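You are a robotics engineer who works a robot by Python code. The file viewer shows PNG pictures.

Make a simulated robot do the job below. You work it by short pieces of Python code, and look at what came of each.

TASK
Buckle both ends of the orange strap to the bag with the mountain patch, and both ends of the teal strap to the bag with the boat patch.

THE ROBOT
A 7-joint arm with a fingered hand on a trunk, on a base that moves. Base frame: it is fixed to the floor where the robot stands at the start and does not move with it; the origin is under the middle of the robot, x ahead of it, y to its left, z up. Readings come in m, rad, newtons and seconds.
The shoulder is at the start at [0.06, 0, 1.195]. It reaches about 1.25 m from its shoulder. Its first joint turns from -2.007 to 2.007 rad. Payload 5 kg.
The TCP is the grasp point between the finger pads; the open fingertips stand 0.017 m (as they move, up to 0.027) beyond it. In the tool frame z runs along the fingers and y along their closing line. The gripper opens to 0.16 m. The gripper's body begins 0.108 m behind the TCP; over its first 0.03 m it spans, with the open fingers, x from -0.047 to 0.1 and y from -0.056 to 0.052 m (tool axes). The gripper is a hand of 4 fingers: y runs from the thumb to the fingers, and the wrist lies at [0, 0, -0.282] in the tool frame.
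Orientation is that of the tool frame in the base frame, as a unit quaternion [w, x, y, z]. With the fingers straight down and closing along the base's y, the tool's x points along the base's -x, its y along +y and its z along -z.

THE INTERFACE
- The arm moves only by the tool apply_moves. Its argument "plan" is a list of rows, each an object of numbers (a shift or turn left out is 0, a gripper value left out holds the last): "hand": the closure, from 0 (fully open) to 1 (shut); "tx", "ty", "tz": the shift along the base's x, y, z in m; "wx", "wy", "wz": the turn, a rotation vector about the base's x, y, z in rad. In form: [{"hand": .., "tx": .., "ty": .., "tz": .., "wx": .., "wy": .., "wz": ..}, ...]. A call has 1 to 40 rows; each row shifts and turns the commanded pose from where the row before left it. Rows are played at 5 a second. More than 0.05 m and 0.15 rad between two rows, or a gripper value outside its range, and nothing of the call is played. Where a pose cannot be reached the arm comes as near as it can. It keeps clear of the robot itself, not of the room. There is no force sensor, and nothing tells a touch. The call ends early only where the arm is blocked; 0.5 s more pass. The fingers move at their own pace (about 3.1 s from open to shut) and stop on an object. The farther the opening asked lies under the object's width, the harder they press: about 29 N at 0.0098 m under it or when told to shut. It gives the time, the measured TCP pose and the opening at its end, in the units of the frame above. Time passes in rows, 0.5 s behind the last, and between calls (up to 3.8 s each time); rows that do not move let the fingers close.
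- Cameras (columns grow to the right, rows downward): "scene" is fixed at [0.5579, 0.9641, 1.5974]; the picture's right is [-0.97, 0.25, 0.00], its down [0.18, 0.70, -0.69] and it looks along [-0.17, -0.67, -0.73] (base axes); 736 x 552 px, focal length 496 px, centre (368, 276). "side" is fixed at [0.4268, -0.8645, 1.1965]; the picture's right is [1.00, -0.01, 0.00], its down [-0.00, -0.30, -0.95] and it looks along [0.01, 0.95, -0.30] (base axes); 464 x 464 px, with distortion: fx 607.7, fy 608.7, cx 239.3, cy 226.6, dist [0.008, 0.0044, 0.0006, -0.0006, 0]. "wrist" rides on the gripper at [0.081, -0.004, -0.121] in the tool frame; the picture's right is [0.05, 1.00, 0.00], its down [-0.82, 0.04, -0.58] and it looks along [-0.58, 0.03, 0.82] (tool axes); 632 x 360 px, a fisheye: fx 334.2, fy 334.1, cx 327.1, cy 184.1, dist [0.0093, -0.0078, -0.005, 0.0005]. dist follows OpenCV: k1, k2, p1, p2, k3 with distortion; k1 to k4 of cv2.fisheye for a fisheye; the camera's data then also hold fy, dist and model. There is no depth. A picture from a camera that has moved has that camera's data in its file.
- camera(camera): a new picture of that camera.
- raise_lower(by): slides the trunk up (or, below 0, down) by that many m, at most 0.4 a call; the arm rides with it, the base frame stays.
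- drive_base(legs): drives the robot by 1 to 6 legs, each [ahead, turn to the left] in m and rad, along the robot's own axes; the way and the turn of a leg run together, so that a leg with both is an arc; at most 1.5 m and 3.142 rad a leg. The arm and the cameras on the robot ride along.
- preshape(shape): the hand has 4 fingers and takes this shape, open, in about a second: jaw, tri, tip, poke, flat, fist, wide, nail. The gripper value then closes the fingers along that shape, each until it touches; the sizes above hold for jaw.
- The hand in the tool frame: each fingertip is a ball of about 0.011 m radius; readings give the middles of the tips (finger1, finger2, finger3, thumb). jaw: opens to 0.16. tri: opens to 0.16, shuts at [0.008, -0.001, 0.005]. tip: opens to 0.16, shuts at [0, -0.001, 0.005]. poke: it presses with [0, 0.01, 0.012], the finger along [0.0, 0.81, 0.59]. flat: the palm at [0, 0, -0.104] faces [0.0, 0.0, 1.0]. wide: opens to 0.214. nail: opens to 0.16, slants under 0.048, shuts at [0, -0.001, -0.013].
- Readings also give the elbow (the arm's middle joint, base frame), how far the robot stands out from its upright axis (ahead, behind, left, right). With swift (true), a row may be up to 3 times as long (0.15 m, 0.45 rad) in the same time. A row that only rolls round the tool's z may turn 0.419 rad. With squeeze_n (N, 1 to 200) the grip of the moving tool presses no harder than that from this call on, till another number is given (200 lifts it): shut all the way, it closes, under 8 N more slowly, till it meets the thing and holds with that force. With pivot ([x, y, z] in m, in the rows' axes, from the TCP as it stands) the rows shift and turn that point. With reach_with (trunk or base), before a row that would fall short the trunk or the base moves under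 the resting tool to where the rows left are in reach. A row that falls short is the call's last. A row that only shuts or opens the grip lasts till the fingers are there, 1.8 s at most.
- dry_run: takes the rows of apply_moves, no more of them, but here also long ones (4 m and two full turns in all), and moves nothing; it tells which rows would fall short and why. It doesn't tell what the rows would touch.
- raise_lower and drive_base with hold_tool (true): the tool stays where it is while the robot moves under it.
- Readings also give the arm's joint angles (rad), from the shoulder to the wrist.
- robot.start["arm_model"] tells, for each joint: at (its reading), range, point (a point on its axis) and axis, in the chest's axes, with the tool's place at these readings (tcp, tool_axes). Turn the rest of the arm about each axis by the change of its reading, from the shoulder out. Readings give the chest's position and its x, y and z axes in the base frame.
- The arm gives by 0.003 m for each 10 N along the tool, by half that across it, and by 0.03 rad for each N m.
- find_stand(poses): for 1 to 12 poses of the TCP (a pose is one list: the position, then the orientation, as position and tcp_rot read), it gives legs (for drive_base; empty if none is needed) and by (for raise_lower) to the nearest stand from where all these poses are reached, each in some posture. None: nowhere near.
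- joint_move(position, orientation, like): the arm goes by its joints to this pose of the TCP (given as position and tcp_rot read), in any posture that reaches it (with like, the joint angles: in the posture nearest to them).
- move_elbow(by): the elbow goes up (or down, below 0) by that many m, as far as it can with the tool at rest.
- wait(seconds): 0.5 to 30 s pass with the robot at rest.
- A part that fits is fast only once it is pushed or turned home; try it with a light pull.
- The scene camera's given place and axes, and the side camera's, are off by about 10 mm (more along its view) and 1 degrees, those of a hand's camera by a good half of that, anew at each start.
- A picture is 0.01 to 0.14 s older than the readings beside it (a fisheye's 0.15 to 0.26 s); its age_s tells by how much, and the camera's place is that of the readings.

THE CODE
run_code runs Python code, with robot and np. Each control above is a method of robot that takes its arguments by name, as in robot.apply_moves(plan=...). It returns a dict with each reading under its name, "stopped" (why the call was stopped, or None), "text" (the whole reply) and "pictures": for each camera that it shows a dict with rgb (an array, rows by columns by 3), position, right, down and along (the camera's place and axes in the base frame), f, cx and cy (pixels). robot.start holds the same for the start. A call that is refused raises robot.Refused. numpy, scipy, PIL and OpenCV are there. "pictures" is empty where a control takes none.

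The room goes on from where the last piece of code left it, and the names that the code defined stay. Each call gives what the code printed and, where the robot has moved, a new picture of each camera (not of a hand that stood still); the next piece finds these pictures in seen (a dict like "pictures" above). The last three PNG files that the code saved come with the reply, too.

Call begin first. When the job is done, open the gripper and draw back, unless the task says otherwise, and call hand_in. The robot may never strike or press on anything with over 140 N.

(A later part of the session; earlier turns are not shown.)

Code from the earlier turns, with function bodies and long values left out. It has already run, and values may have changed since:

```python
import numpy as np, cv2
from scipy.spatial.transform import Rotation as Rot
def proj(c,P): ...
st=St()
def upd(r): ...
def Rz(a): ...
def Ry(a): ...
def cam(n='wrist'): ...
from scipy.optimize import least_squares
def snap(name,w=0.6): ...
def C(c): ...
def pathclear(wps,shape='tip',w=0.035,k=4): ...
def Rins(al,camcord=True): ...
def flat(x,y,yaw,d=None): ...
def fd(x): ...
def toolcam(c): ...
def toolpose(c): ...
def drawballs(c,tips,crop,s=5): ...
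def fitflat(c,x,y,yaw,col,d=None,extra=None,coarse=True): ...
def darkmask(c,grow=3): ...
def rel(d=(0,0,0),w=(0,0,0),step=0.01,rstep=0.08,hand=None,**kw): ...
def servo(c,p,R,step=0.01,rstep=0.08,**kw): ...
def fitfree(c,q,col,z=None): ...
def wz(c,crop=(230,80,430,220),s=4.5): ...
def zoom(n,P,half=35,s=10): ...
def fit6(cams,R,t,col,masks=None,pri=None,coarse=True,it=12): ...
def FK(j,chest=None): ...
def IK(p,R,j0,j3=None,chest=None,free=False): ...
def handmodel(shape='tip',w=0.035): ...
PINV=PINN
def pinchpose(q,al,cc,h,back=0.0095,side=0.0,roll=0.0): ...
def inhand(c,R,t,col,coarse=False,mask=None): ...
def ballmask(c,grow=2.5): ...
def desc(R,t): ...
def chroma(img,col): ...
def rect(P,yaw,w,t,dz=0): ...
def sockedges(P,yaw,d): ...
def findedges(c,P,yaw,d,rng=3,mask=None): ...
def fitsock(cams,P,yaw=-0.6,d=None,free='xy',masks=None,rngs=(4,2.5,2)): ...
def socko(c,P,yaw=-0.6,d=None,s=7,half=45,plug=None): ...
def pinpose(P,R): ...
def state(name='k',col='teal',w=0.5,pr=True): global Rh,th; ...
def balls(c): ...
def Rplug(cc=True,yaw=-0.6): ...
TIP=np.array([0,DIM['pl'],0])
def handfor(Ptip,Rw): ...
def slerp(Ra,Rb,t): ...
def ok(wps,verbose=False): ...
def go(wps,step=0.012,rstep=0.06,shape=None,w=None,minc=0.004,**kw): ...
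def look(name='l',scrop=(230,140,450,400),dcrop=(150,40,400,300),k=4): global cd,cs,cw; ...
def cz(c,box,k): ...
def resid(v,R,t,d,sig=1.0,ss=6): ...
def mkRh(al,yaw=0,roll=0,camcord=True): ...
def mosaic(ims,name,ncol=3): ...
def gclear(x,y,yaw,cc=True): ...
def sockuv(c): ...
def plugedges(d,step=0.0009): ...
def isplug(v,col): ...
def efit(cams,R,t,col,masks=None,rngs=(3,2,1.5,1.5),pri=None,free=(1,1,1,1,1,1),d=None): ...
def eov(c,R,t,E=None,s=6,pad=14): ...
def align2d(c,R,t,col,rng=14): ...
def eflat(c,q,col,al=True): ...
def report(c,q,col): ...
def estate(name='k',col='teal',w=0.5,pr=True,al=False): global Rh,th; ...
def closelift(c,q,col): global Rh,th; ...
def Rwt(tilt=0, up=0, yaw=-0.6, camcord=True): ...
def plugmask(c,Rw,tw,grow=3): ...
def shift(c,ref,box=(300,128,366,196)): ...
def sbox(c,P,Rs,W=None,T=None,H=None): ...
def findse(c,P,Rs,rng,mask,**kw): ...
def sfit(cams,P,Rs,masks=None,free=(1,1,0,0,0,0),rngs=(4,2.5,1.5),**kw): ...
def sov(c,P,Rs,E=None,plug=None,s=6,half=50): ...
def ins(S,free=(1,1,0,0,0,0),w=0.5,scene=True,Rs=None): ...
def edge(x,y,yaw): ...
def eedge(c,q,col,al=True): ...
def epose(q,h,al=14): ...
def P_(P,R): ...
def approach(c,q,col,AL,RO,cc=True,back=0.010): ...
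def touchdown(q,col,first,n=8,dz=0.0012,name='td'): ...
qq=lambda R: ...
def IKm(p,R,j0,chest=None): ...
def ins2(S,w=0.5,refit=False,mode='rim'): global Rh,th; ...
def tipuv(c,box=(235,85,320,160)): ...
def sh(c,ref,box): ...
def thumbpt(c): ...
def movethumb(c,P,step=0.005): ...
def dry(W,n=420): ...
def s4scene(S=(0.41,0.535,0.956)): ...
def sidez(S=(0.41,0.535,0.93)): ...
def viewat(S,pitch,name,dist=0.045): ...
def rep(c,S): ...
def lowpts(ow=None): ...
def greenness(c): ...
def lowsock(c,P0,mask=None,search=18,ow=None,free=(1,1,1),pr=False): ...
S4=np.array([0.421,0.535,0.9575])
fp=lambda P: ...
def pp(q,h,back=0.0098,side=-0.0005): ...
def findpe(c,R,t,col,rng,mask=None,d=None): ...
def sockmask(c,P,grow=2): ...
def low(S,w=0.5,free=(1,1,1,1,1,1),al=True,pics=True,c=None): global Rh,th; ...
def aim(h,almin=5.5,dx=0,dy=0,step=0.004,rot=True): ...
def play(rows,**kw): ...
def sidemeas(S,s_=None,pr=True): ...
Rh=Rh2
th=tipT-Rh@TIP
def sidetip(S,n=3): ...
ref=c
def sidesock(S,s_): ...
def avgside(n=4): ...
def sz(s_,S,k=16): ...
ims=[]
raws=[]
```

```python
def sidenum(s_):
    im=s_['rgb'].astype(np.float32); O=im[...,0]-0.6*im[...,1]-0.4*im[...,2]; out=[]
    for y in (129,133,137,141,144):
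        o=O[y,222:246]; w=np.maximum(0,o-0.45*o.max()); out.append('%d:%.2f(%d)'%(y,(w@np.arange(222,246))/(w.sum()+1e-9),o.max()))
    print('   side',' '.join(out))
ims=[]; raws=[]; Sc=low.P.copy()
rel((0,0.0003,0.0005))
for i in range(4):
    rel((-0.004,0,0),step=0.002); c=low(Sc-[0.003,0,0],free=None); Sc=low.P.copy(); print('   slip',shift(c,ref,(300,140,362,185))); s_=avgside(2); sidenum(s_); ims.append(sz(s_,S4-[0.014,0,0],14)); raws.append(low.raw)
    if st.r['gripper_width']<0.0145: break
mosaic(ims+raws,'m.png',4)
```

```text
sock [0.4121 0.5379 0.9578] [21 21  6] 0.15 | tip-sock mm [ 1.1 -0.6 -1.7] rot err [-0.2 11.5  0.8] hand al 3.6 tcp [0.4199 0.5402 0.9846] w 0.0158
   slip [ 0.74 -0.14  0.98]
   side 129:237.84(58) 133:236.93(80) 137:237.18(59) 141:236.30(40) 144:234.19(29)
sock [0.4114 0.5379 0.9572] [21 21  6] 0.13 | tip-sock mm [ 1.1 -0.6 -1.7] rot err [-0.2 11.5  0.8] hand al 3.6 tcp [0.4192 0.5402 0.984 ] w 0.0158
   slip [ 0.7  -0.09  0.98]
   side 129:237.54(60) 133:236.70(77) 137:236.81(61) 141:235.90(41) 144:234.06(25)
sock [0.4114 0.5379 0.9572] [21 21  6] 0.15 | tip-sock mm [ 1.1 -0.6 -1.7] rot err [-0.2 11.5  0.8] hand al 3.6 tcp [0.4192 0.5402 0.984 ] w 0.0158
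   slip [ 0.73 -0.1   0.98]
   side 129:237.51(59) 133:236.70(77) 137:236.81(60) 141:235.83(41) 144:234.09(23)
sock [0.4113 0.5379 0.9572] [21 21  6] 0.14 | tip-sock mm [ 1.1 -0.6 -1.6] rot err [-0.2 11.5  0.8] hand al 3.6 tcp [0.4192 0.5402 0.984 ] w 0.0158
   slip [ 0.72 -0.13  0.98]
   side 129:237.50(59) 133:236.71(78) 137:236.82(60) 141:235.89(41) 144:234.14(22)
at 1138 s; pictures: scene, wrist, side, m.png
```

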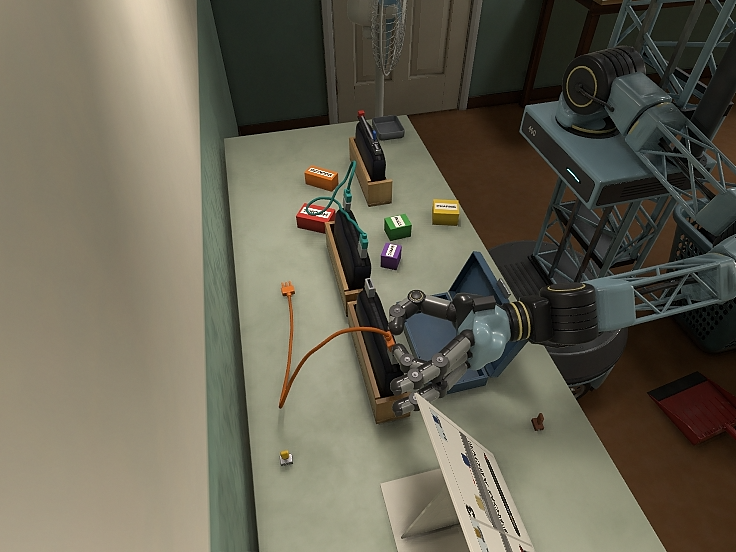

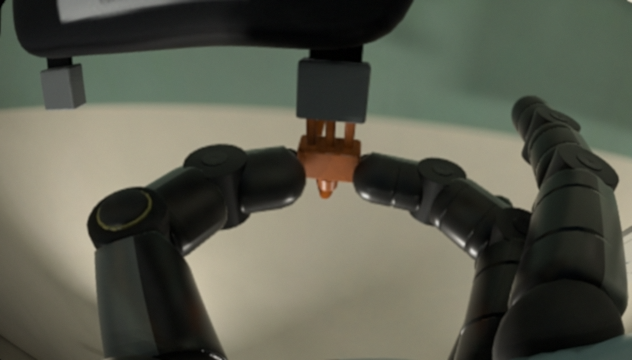

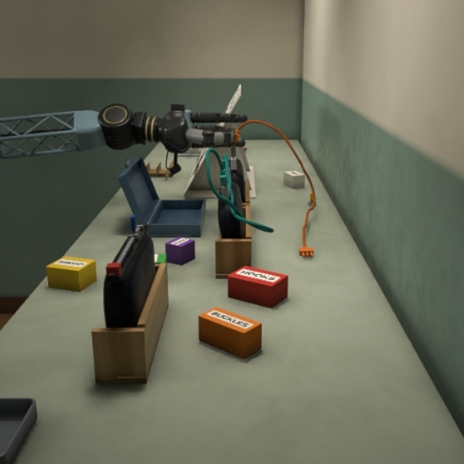

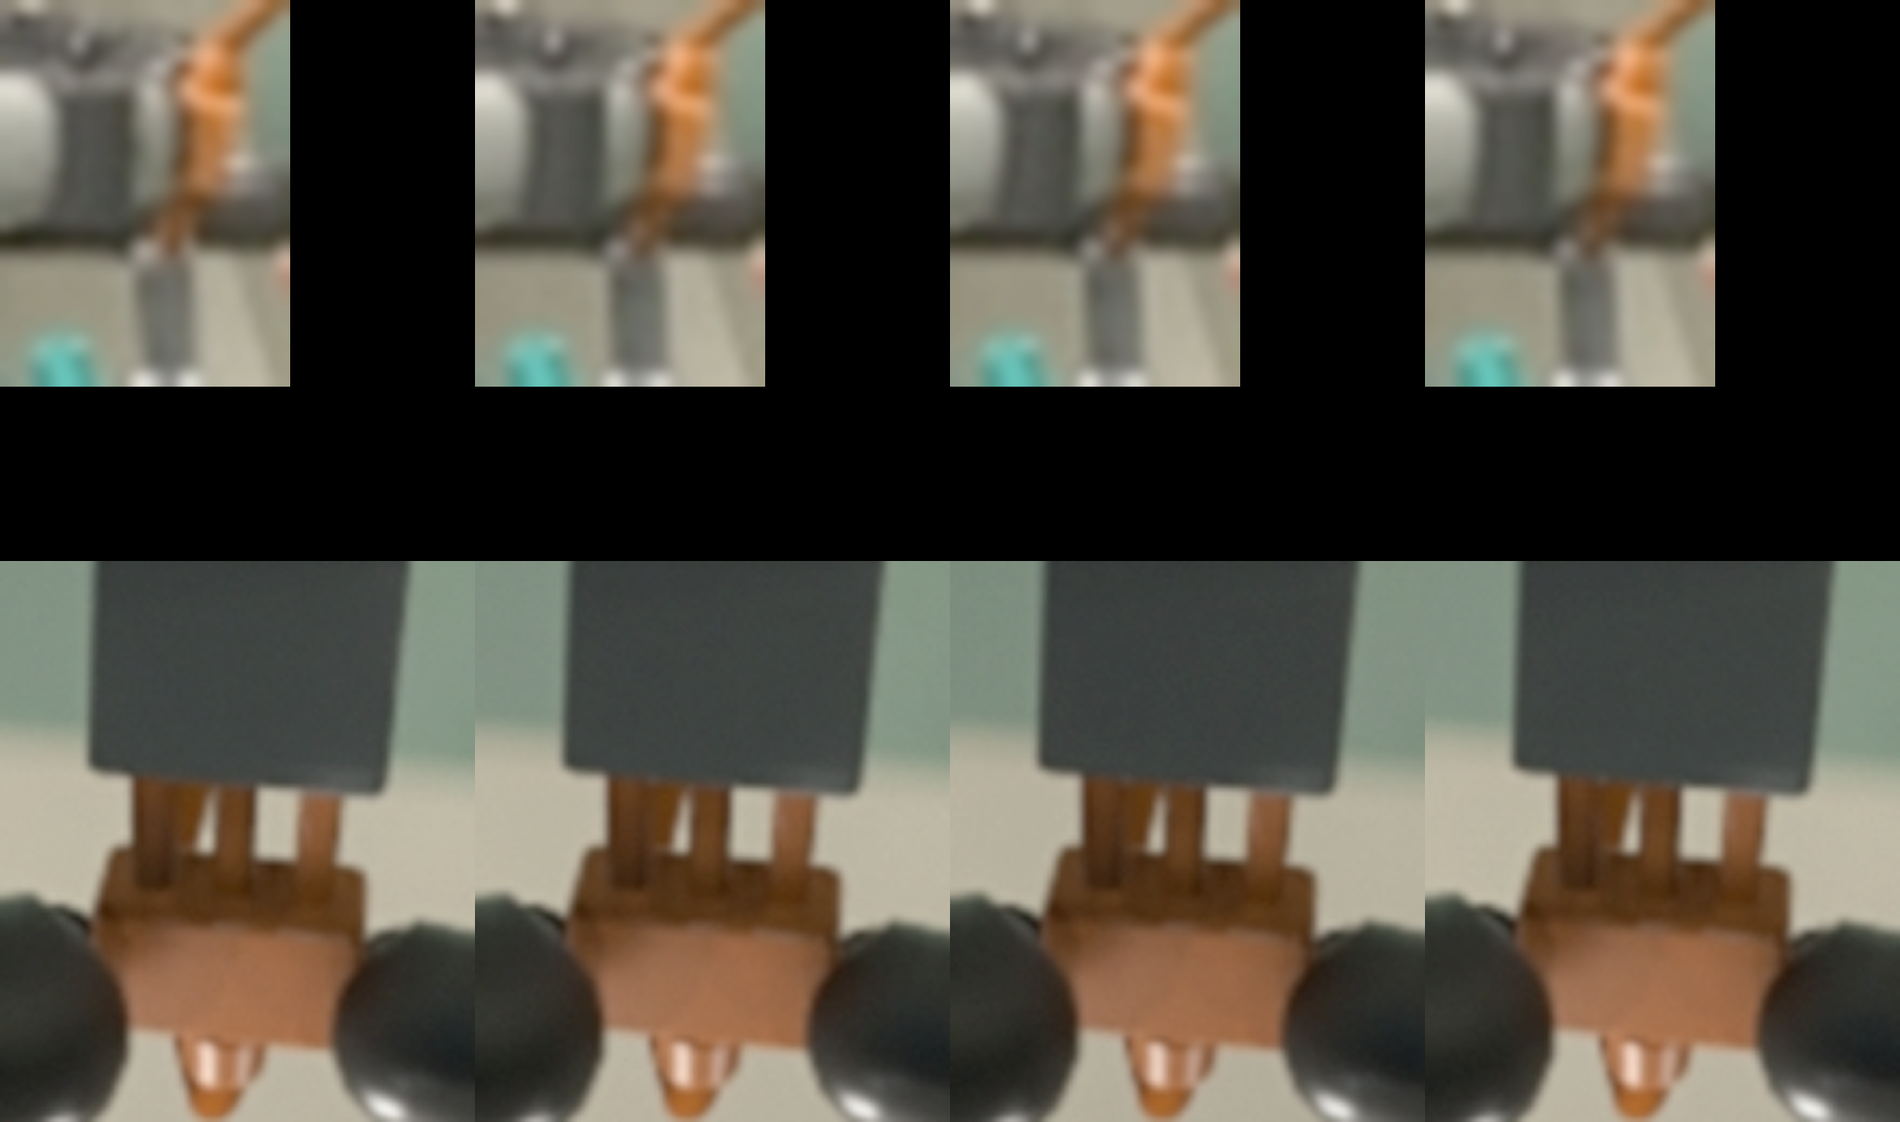

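```python
print(robot.dry_run(plan=[{'tx':-0.005}]*4)['text']); print(st.r['text'])
```

```text
would fall short: row 1, 2, 3, 4 (row 1: the arm would meet the robot's body; short by 0.005 m and 0.0 rad; another posture of the arm reaches the last pose; with reach_with the robot looks for a place from which the rows are in reach)
fingertips at the last pose, as now bent (base frame): [[0.41, 0.633, 0.95], [0.389, 0.559, 0.981], [0.415, 0.633, 1.01], [0.382, 0.517, 0.982]]
time: 1137.9
position: [0.4192, 0.5402, 0.984]
tcp_rot: [0.684, 0.035, 0.727, -0.038]
gripper_width: 0.0158
shape: nail
fingertips: [[0.0302, 0.0944, 0.0037], [-0.0003, 0.0178, -0.01], [-0.0294, 0.0936, 0.0053], [-0.0004, -0.0236, -0.0138]]
joint angles: [-1.775, 1.772, -1.634, 1.709, -2.276, -0.239, 2.456]
elbow: [-0.3153, 0.486, 0.9708]
trunk travel left (down, up): [-0.419, 0.571]
robot x, y, heading: [-0.3182, 0.0011, 0.002]
stands out: [0.767, 0.31, 0.643, 0.35]
chest position: [-0.3162, -0.0, 1.0636]
chest axes: [[1.0, 0.0039, 0.0003], [-0.0039, 1.0, -0.0001], [-0.0003, 0.0001, 1.0]]
at 1138 s; pictures: scene, wrist, side
```

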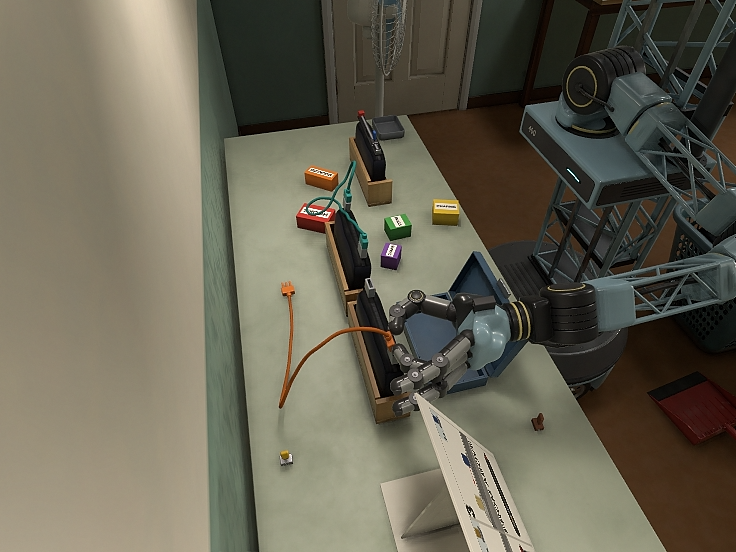

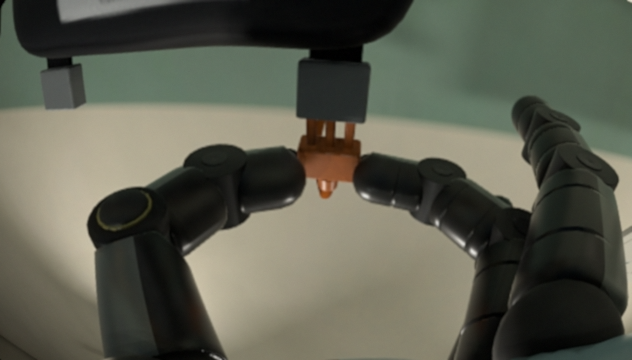

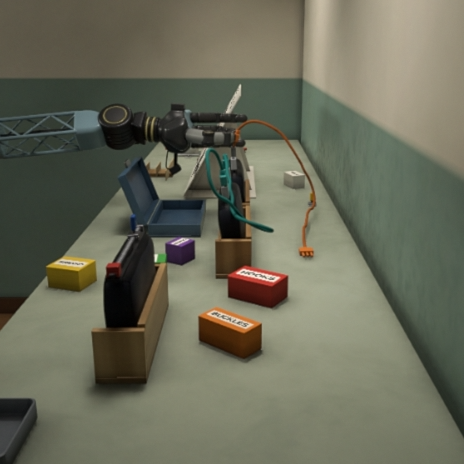

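```python
rel((0.0005,0,0.011),step=0.003); c=low(Sc,free=None,pics=False)
r=upd(robot.move_elbow(by=0.22)); print(r['text'][:60],r['joint angles'],r['elbow'])
c=low(Sc,free=(1,1,0,0,0,1),al=False); Sc=low.P.copy(); sidetip(S4); sidesock(S4,low.sd)
print(dry([(st.p+[-0.025,0,-0.01],st.R),(st.p+[-0.025,0,-0.035],st.R)]))
mosaic([low.raw,low.im,low.side,wz(low.sd,(90,90,260,200),4)],'m.png',4)
```

```text
sock [0.4114 0.5367 0.9569] [21 21 28] 0.14 | tip-sock mm [1.3 0.4 5.6] rot err [-0.2 11.6  0.9] hand al 3.7 tcp [0.4198 0.5401 0.991 ] w 0.0163
time: 1140.1
position: [0.4198, 0.5401, 0.9909]
tcp_rot: [0. [-1.775, 1.756, -1.637, 1.71, -2.274, -0.239, 2.438] [-0.3134, 0.4866, 0.978]
   alpha -10.7  yaw -2.3 roll -5.9  pinch in plug frame[ 0.0035 -0.0082  0.0118] rms 0.62 n 148 [-0.04  0.05] w 0.0163
sock [0.4113 0.5368 0.9569] [21 21 27] 0.15 | tip-sock mm [1.3 0.2 5.4] rot err [-1.2 11.6  1. ] hand al 3.7 tcp [0.4198 0.5401 0.9909] w 0.0163
side: model tip 233.78 144.18 sock 233.11 146.45 | 139:235.27(28) 140:234.06(28) 141:233.57(29) 142:233.27(29) 143:233.03(27) 144:232.96(22) 145:233.80(15)
side sock rows: [232 233 234 235 236 237 238 239 240 241 242 243]
                [51 54 59 68 93 96 94 95 86 80 81 81]
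would fall short: row 1, 2 (row 1: the arm would meet the robot's body; short by 0.027 m and 0.0 rad; another posture of the arm reaches the last pose; with reach_with the robot looks for a place from which the rows are in reach)
at 1141 s; pictures: scene, wrist, side, m.png
```

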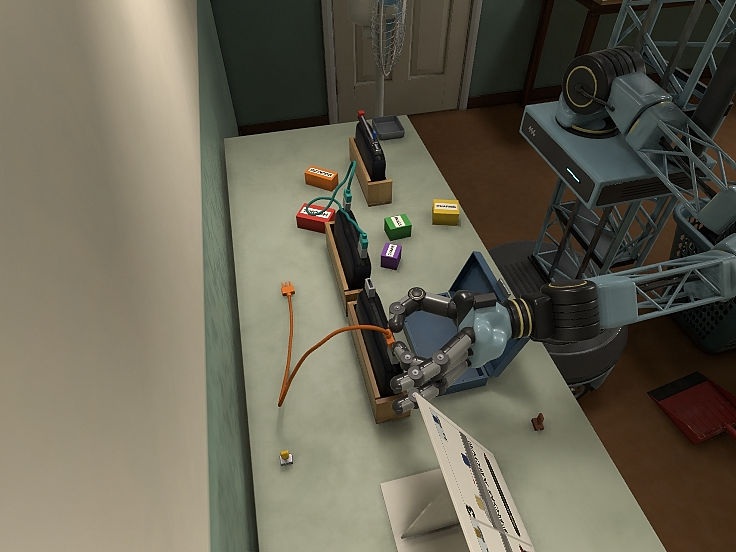

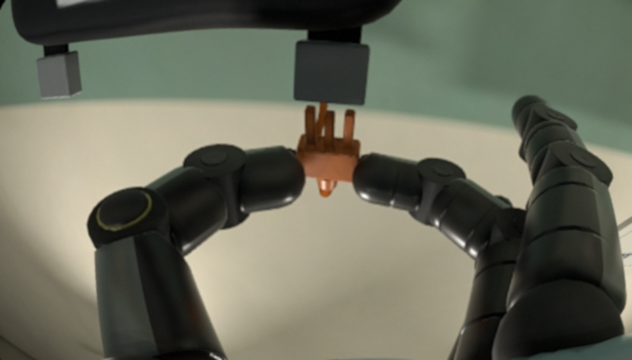

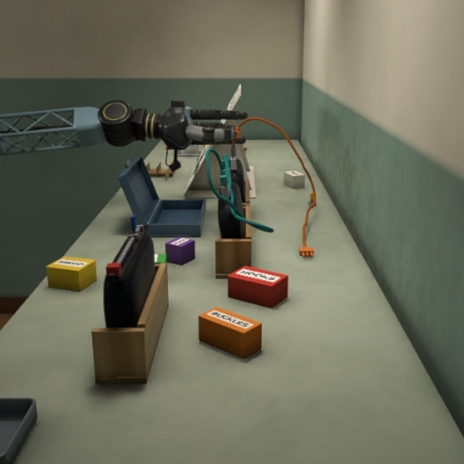

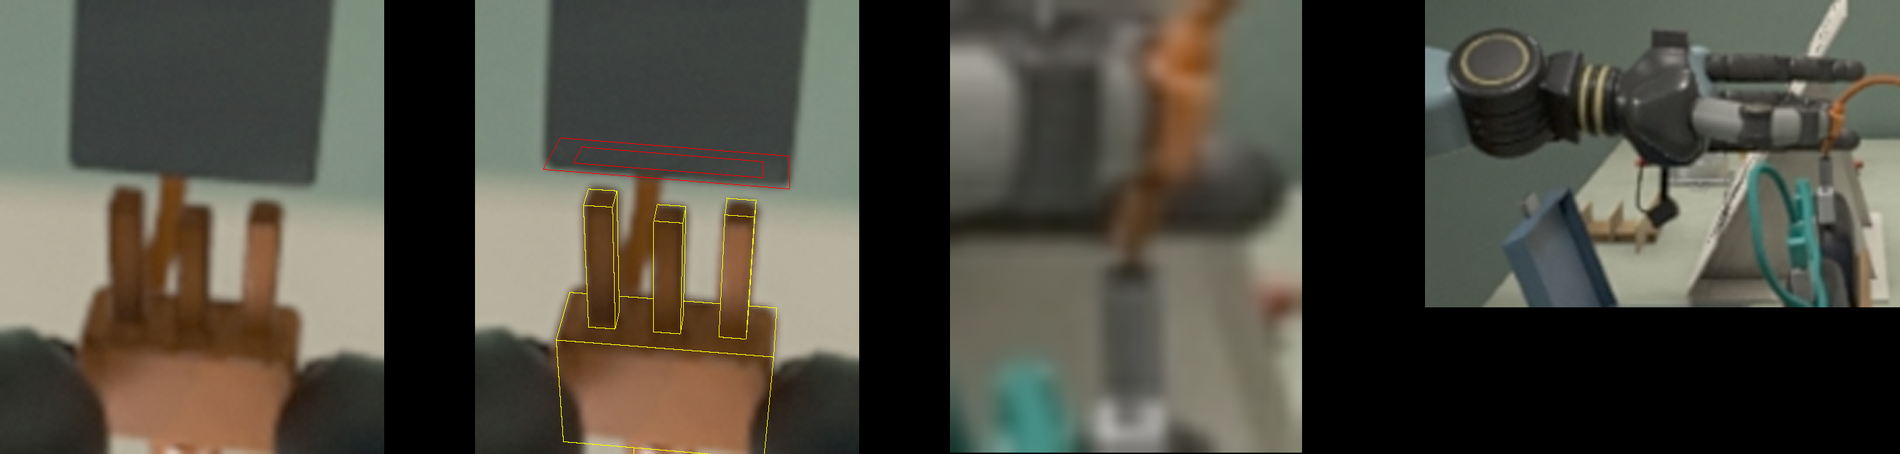

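```python
print(r['text'][-400:])
j0=np.array(st.r['joint angles']); P0=st.p+st.R@PINV; print(P0)
def f(x):
    R=Rz(x[0])@Ry(x[1])@st.R; p=np.array([0.42,0.533,1.02])-R@PINV
    j=np.r_[x[2:6],j0[4],0,x[6]]; p_,R_,_=FK(j); return np.r_[(p_-p)*10,Rot.from_matrix(R_@R.T).as_rotvec()*3,(x[3]-1.72)*1]
s=least_squares(f,np.r_[5,-5,j0[:4],j0[6]]); print(s.x,np.linalg.norm(s.fun))
Rn=Rz(s.x[0])@Ry(s.x[1])@st.R
W2=[(st.p+[0.008,0,0.025],st.R),pinpose((0.42,0.533,1.02),Rn)]
pathclear(W2,'nail',0.02,k=4); go(W2,step=0.006,rstep=0.03); c=snap('a',0.5); print(st.r['joint angles'],st.r['elbow'],st.r['gripper_width'])
```

```text
ngles: [-1.775, 1.756, -1.637, 1.71, -2.274, -0.239, 2.438]
elbow: [-0.3134, 0.4866, 0.978]
out of reach, approached as far as the arm can: row 1
trunk travel left (down, up): [-0.419, 0.571]
robot x, y, heading: [-0.3182, 0.0011, 0.002]
stands out: [0.767, 0.31, 0.644, 0.35]
chest position: [-0.3159, 0.0004, 1.0636]
chest axes: [[1.0, 0.0039, -0.0001], [-0.0039, 1.0, -0.0004], [0.0, 0.0004, 1.0]]
[0.4079 0.5409 0.9901]
[ 5.5695 -6.5175 -1.7639  1.72   -1.5921  1.7765  2.4204] 1.0979200350749131e-09
 leg 0 board 0.009(sparetip), S4 0.021(thumbtip), lid 0.026(wrist), bagM 0.049(thumb)
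 leg 1 board 0.009(sparetip), lid 0.021(wrist), S4 0.045(thumbtip), bagM 0.059(sparein)
[-1.765, 1.728, -1.597, 1.773, -2.229, -0.009, 2.379] [-0.3091, 0.493, 0.9868] 0.0164
at 1144 s; pictures: scene, wrist, side
```

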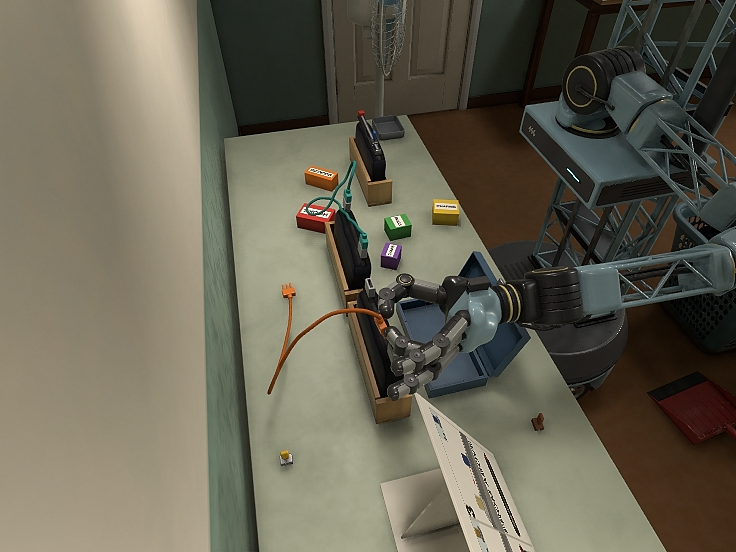

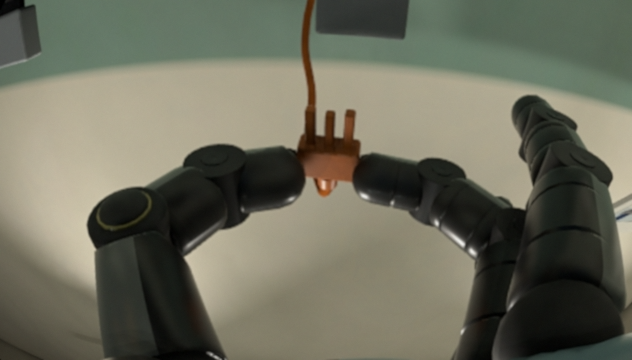

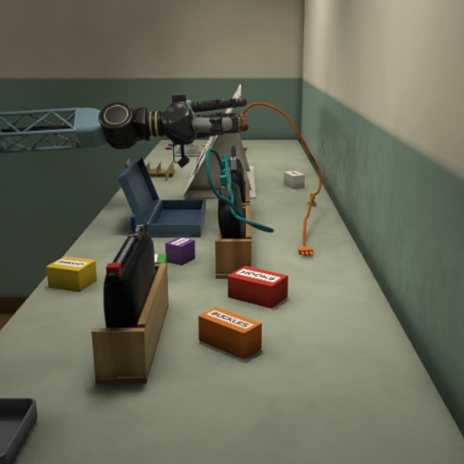

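```python
j0=np.array(st.r['joint angles']); print(FK(j0)[0],st.p)
def IKe(p,R,j0,ez):
    def f(j):
        p_,R_,pts=FK(j); return np.r_[(p_-p)*10,Rot.from_matrix(R_@R.T).as_rotvec()*3,(pts[3][2]-ez)*5,(j-j0)*0.001]
    s=least_squares(f,np.array(j0,float)); return s.x.round(3),round(np.linalg.norm(s.fun[:7]),4)
for ez in (1.02,1.1,1.2,1.3):
    print(ez,'same pose',*IKe(st.p,st.R,np.r_[j0[:4],-0.9,0.3,1.05],ez),' insertion',*IKe(np.array([0.41,0.54,0.975]),Rz(-5)@Rins(4,False),np.r_[j0[:4],-0.3,0.4,0.5],ez))
```

```text
[0.431  0.535  1.0206] [0.433  0.5334 1.0224]
1.02 same pose [-1.761  1.655 -1.536  1.774 -1.586  0.067  1.678] 0.0  insertion [-1.794  1.653 -1.51   1.729  0.238  0.163 -0.138] 0.0
1.1 same pose [-1.741  1.481 -1.379  1.774 -1.664  0.254  1.614] 0.0  insertion [-1.769  1.478 -1.346  1.729 -0.859  0.228  0.826] 0.0
1.2 same pose [-1.671  1.259 -1.157  1.774 -1.762  0.502  1.519] 0.0  insertion [-1.688  1.255 -1.108  1.729 -1.374  0.46   1.157] 0.0
1.3 same pose [-1.499  1.02  -0.828  1.774 -1.89   0.799  1.392] 0.0  insertion [-1.489  1.015 -0.74   1.729 -1.656  0.783  1.188] 0.0
at 1144 s; pictures: none, as the robot has not moved
```

```python
r=upd(robot.move_elbow(by=0.22)); print(r['text'][:120],r['joint angles'],r['elbow'],'reach' in r['text'])
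j1=np.array(r['joint angles']); jt=IKe(st.p,st.R,np.r_[j0[:4],-1.7,0.4,1.5],1.21)[0]
print([(FK(j1+(jt-j1)*t)[0]-FK(j1)[0]).round(3) for t in (0.25,0.5,0.75)])
```

```text
time: 1144.0
position: [0.433, 0.5334, 1.0223]
tcp_rot: [0.724, 0.002, 0.689, -0.001]
gripper_width: 0.0164
shape: nail
 [-1.765, 1.728, -1.597, 1.773, -2.229, -0.009, 2.379] [-0.3091, 0.493, 0.9868] True
[array([ 0.012,  0.002, -0.011]), array([ 0.015,  0.003, -0.014]), array([ 0.012,  0.002, -0.009])]
at 1144 s; pictures: scene, wrist, side
```

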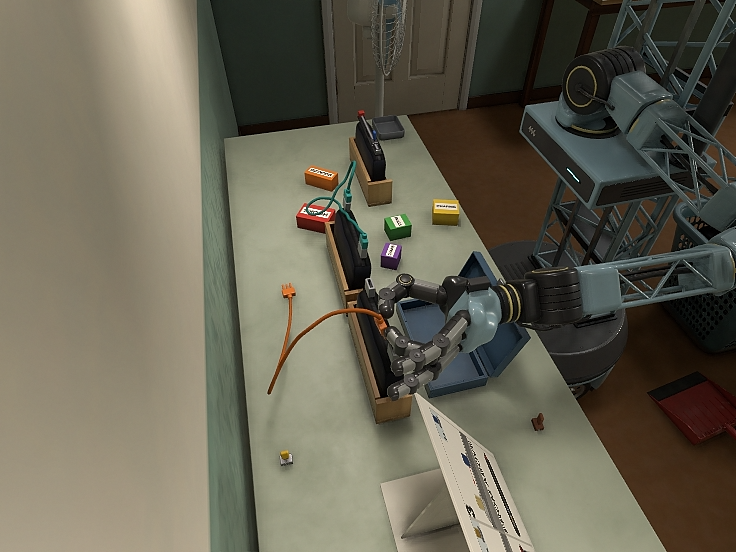

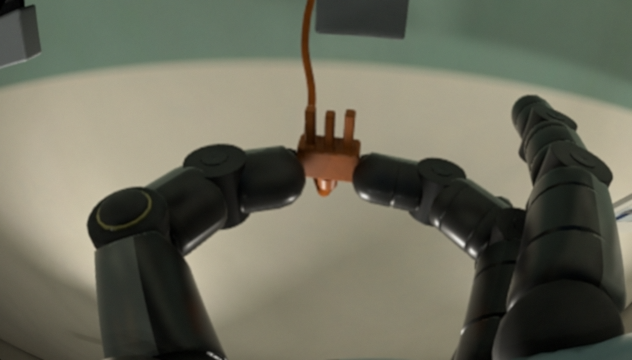

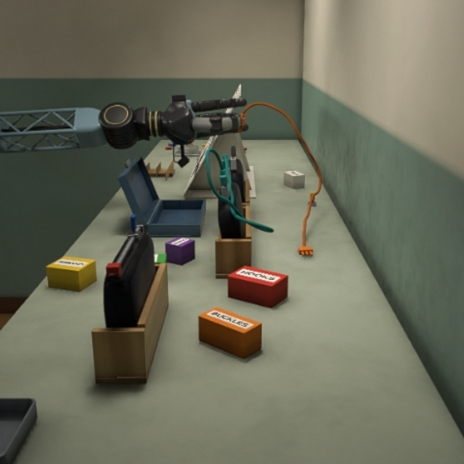

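```python
pt=st.p+[0,0,0.008]; jt=IKe(pt,st.R,np.r_[j0[:4],-1.7,0.4,1.5],1.20)[0]; print(jt)
qq=Rot.from_matrix(st.R).as_quat()[[3,0,1,2]]
r=upd(robot.joint_move(position=[float(x) for x in pt],orientation=[float(x) for x in qq],like=[float(x) for x in jt])); print(r['text'])
c=snap('a',0.5)
```

```text
[-1.679  1.261 -1.177  1.776 -1.759  0.483  1.516]
time: 1147.1
position: [0.4329, 0.5343, 1.0305]
tcp_rot: [0.725, 0.0, 0.689, -0.001]
gripper_width: 0.0163
shape: nail
fingertips: [[0.0303, 0.0949, 0.0052], [-0.0003, 0.0178, -0.01], [-0.0293, 0.0942, 0.0038], [-0.0001, -0.0243, -0.0149]]
joint angles: [-1.67, 1.243, -1.155, 1.775, -1.773, 0.506, 1.51]
elbow: [-0.2685, 0.4812, 1.2099]
trunk travel left (down, up): [-0.42, 0.57]
robot x, y, heading: [-0.3182, 0.0011, 0.002]
stands out: [0.771, 0.31, 0.64, 0.35]
chest position: [-0.3163, -0.0008, 1.0639]
chest axes: [[1.0, 0.0039, -0.0001], [-0.0039, 1.0, -0.0004], [0.0001, 0.0004, 1.0]]
at 1148 s; pictures: scene, wrist, side
```

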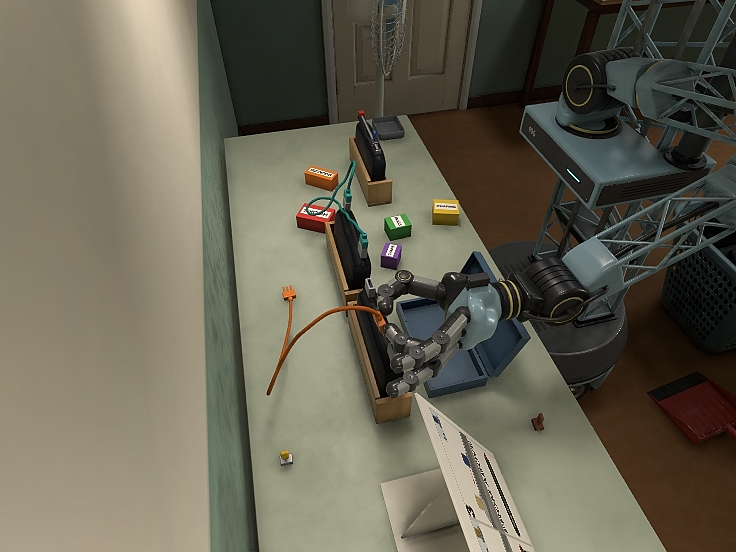

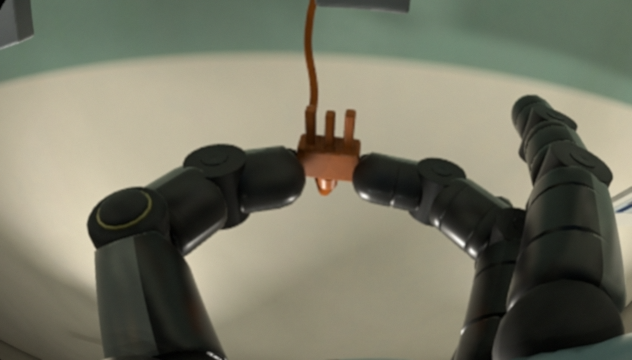

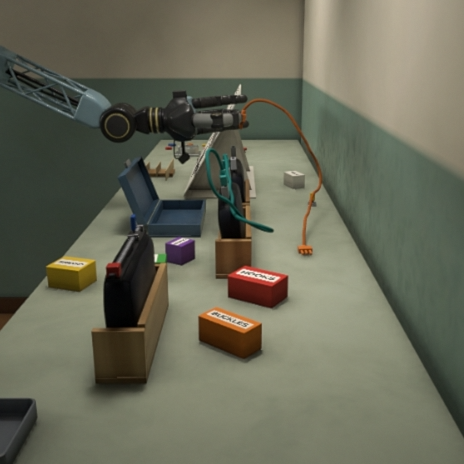

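```python
tipT=th+Rh@TIP; o=toolcam(c)['position']; v=(tipT-o)/np.linalg.norm(tipT-o); th=th-v*0.001
RS=Rz(-0.6)@Ry(-0.7); Sc=np.array([0.4113,0.5368,0.957])
low.c=c; low.P=Sc+toolpose(c)[0]-c['tp']; aim(0.007,almin=2.5,step=0.008)
c=low(Sc,free=(1,1,0,0,0,1),al=False); Sc=low.P.copy(); sidetip(Sc); sidesock(Sc,low.sd); print(st.r['joint angles'],st.r['elbow'])
print(dry([(st.p+[-0.025,0,-0.01],st.R),(st.p+[-0.025,0,-0.035],st.R)]))
mosaic([low.raw,low.im,low.side,wz(low.sd,(90,90,260,200),4)],'m.png',4)
```

```text
alpha -10.6  yaw -2.7 roll -5.9  pinch in plug frame[ 0.0032 -0.0094  0.011 ] rms 0.59 n 137 [-0.19  0.02] w 0.0164
sock [0.411  0.5373 0.9584] [21 21 28] 0.10 | tip-sock mm [ 0.1 -1.1  5.9] rot err [-0.3 14.   0. ] hand al 2.5 tcp [0.4184 0.5386 0.9941] w 0.0164
side: model tip 232.75 144.85 sock 232.75 147.27 | 139:234.11(28) 140:233.34(28) 141:232.95(29) 142:232.71(27) 143:232.58(23) 144:233.35(18) 145:233.41(11)
side sock rows: [227 228 229 230 231 232 233 234 235 236 237 238]
                [76 76 78 77 60 57 60 62 72 93 95 95]
[-1.641, 1.189, -1.038, 1.703, -1.41, 0.56, 1.141] [-0.2536, 0.4706, 1.2295]
every row is in reach
at 1150 s; pictures: scene, wrist, side, m.png
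```

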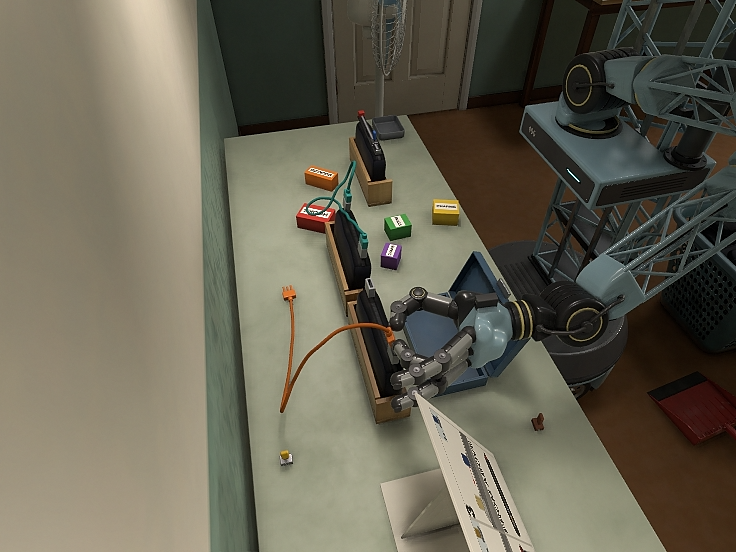

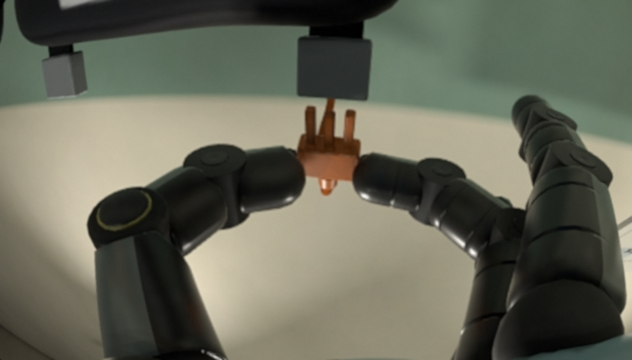

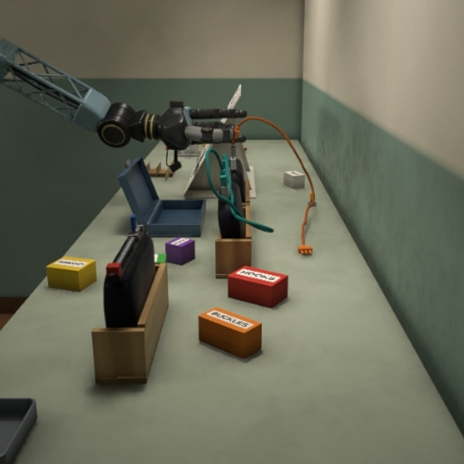

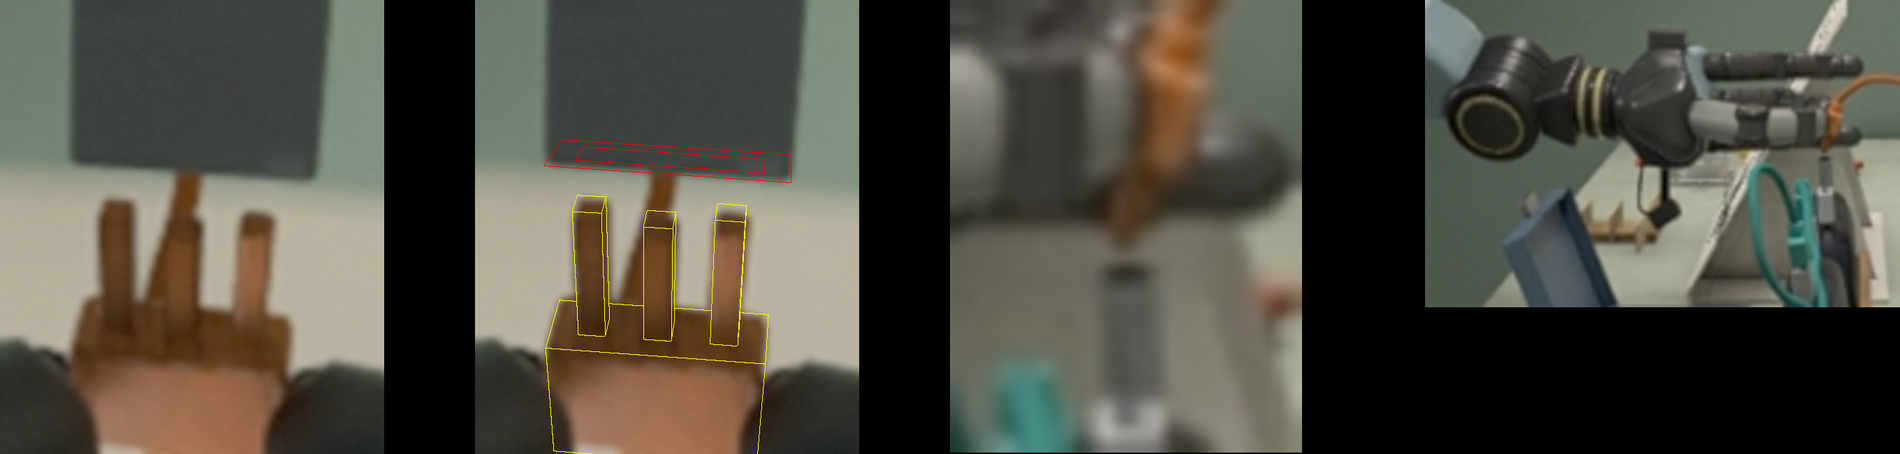

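```python
aim(0.002,dx=0.0007,rot=False,step=0.002); c=low(Sc,free=(1,0,0,0,0,0),al=False,pics=False); sidetip(Sc); ref=c
if abs(low.d[1])>0.0004: rel((0,-0.8*low.d[1],0)); c=low(Sc,free=None,pics=False)
ims=[];raws=[]
for dz in (-0.0035,-0.003):
    rel((0,-0.5*low.d[1],dz),step=0.0012); c=low(Sc,free=None); print('   slip',shift(c,ref,(300,140,362,185))); s_=avgside(2); sidenum(s_); ims.append(sz(s_,S4-[0.014,0,0],14)); raws.append(low.raw)
mosaic(ims+raws,'m.png',4)
```

```text
alpha -10.6  yaw -2.7 roll -5.9  pinch in plug frame[ 0.0032 -0.0094  0.011 ] rms 0.56 n 122 [-0.28  0.11] w 0.0164
sock [0.4091 0.5368 0.9581] [21 21  9] 0.09 | tip-sock mm [ 1.9 -0.3  1.8] rot err [-0.2 13.9  0. ] hand al 2.4 tcp [0.4183 0.5389 0.9898] w 0.0164
side: model tip 233.37 146.14 sock 232.58 146.89 | 141:234.53(23) 142:233.89(23) 143:233.60(23) 144:233.52(21) 145:233.73(17) 146:233.33(12) 147:233.38(10)
sock [0.4099 0.5374 0.9576] [21 21 10] 0.08 | tip-sock mm [ 1.5  0.1 -1.4] rot err [-0.3 13.9  0. ] hand al 2.4 tcp [0.4188 0.5399 0.9861] w 0.0164
   slip [-0.02  0.03  1.  ]
   side 129:237.76(65) 133:236.98(80) 137:236.97(60) 141:235.98(33) 144:233.68(26)
sock [0.4093 0.537  0.9577] [21 21 10] 0.08 | tip-sock mm [ 2.3 -0.2 -2.9] rot err [-0.3 13.9  0. ] hand al 2.4 tcp [0.4189 0.5391 0.9847] w 0.016
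   slip [ 0.35 -0.19  0.98]
   side 129:238.63(53) 133:237.12(81) 137:237.15(64) 141:236.19(43) 144:233.53(25)
at 1155 s; pictures: scene, wrist, side, m.png
```

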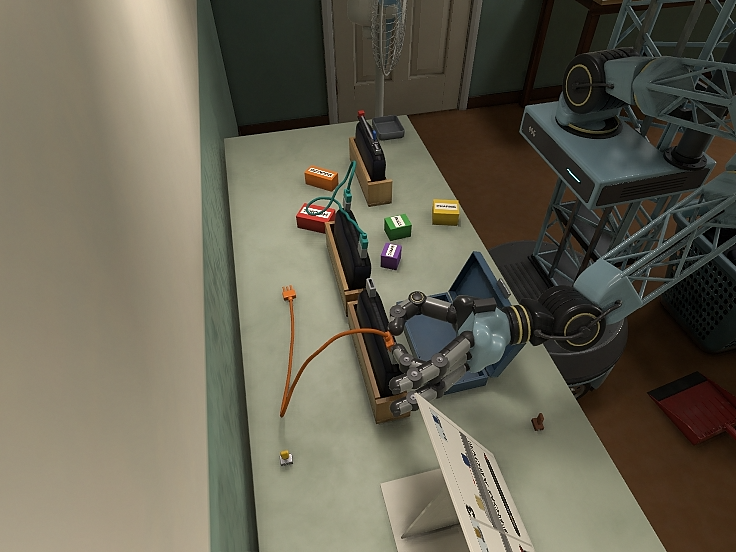

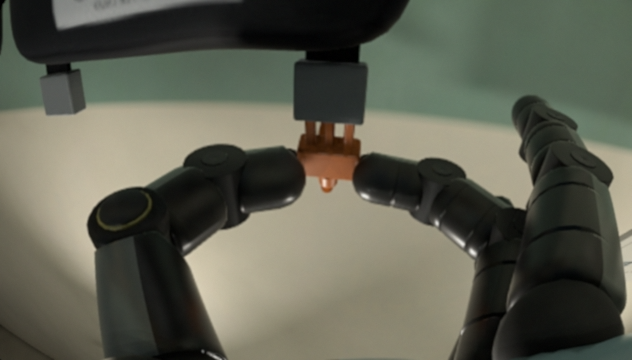

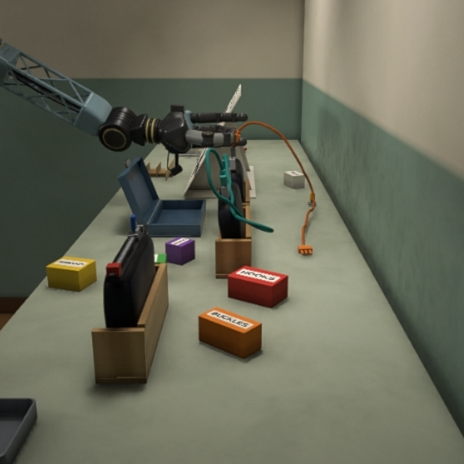

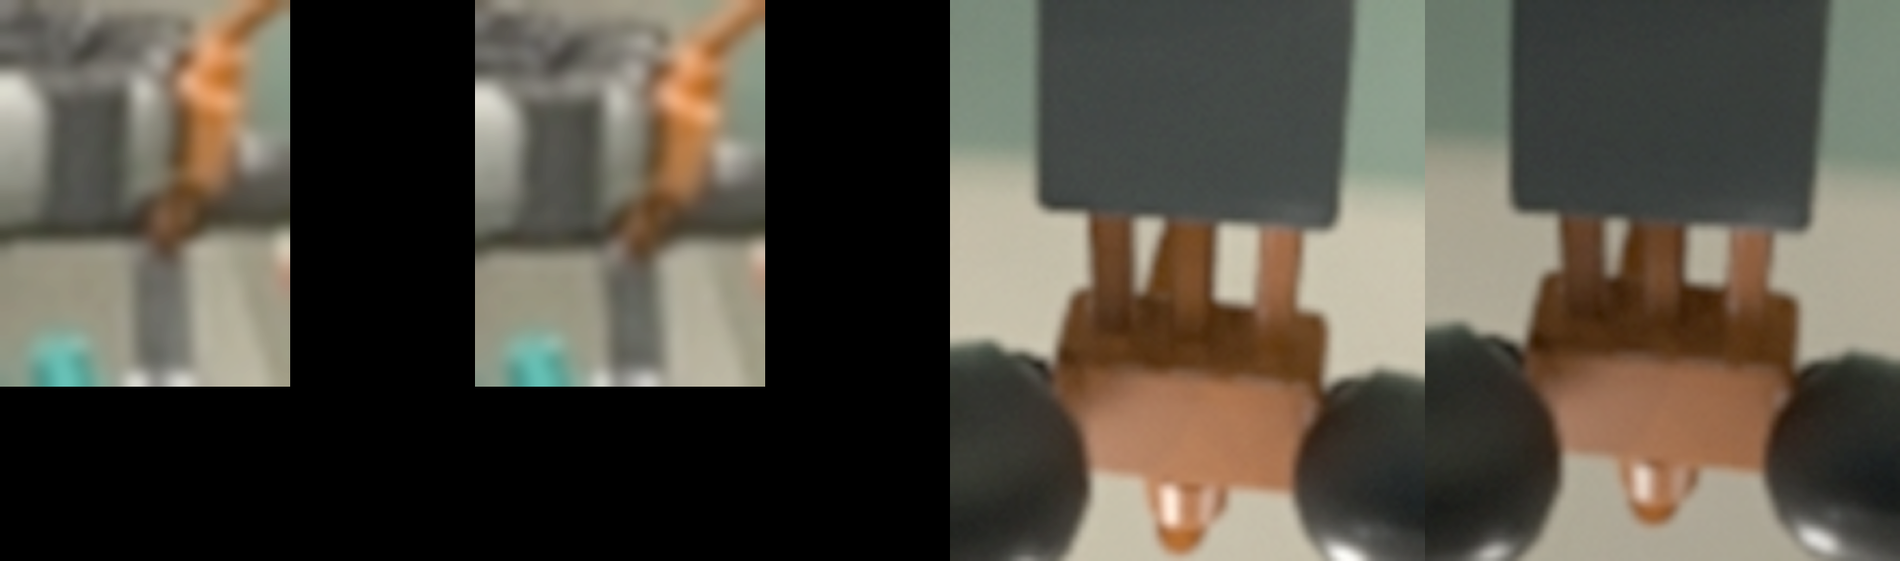

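```python
ims=[]; raws=[]; Sc=low.P.copy()
rel((0,0,-0.001))
for i in range(4):
    rel((-0.004,0,0),step=0.002); c=low(Sc-[0.003,0,0],free=None); Sc=low.P.copy(); print('   slip',shift(c,ref,(300,140,362,185))); s_=avgside(2); sidenum(s_); ims.append(sz(s_,S4-[0.018,0,0],14)); raws.append(low.raw)
    if st.r['gripper_width']<0.0145: break
mosaic(ims+raws,'m.png',4)
```

```text
sock [0.4072 0.5362 0.9566] [21 21 10] 0.08 | tip-sock mm [ 1.9 -0.2 -2.9] rot err [-0.3 13.7 -0. ] hand al 2.2 tcp [0.4164 0.5384 0.9835] w 0.0154
   slip [ 0.3  -0.18  0.98]
   side 129:237.14(54) 133:235.77(82) 137:235.84(65) 141:234.78(45) 144:232.40(23)
sock [0.402  0.5377 0.9562] [21 21  8] 0.22 | tip-sock mm [ 1.1 -0.2 -3.2] rot err [-0.2 13.8 -0.1] hand al 2.4 tcp [0.4105 0.5398 0.9829] w 0.0154
   slip [ 0.16 -0.27  0.98]
   side 129:235.83(51) 133:234.03(78) 137:233.89(66) 141:232.71(45) 144:230.79(24)
sock [0.4033 0.5387 0.956 ] [21 21  9] 0.18 | tip-sock mm [-0.5 -0.1 -3.1] rot err [-0.2 13.7 -0.1] hand al 2.3 tcp [0.4101 0.541  0.9828] w 0.0154
   slip [-0.23 -0.43  0.99]
   side 129:234.15(53) 133:232.70(79) 137:232.68(66) 141:231.81(48) 144:229.94(22)
sock [0.4017 0.5369 0.9555] [21 21 10] 0.14 | tip-sock mm [-2.9 -0.2 -2.9] rot err [-0.2 13.7 -0.1] hand al 2.3 tcp [0.4061 0.5391 0.9824] w 0.015
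   slip [-0.48 -0.65  0.96]
   side 129:232.48(55) 133:231.55(81) 137:231.60(66) 141:230.96(49) 144:229.54(20)
at 1162 s; pictures: scene, wrist, side, m.png
```

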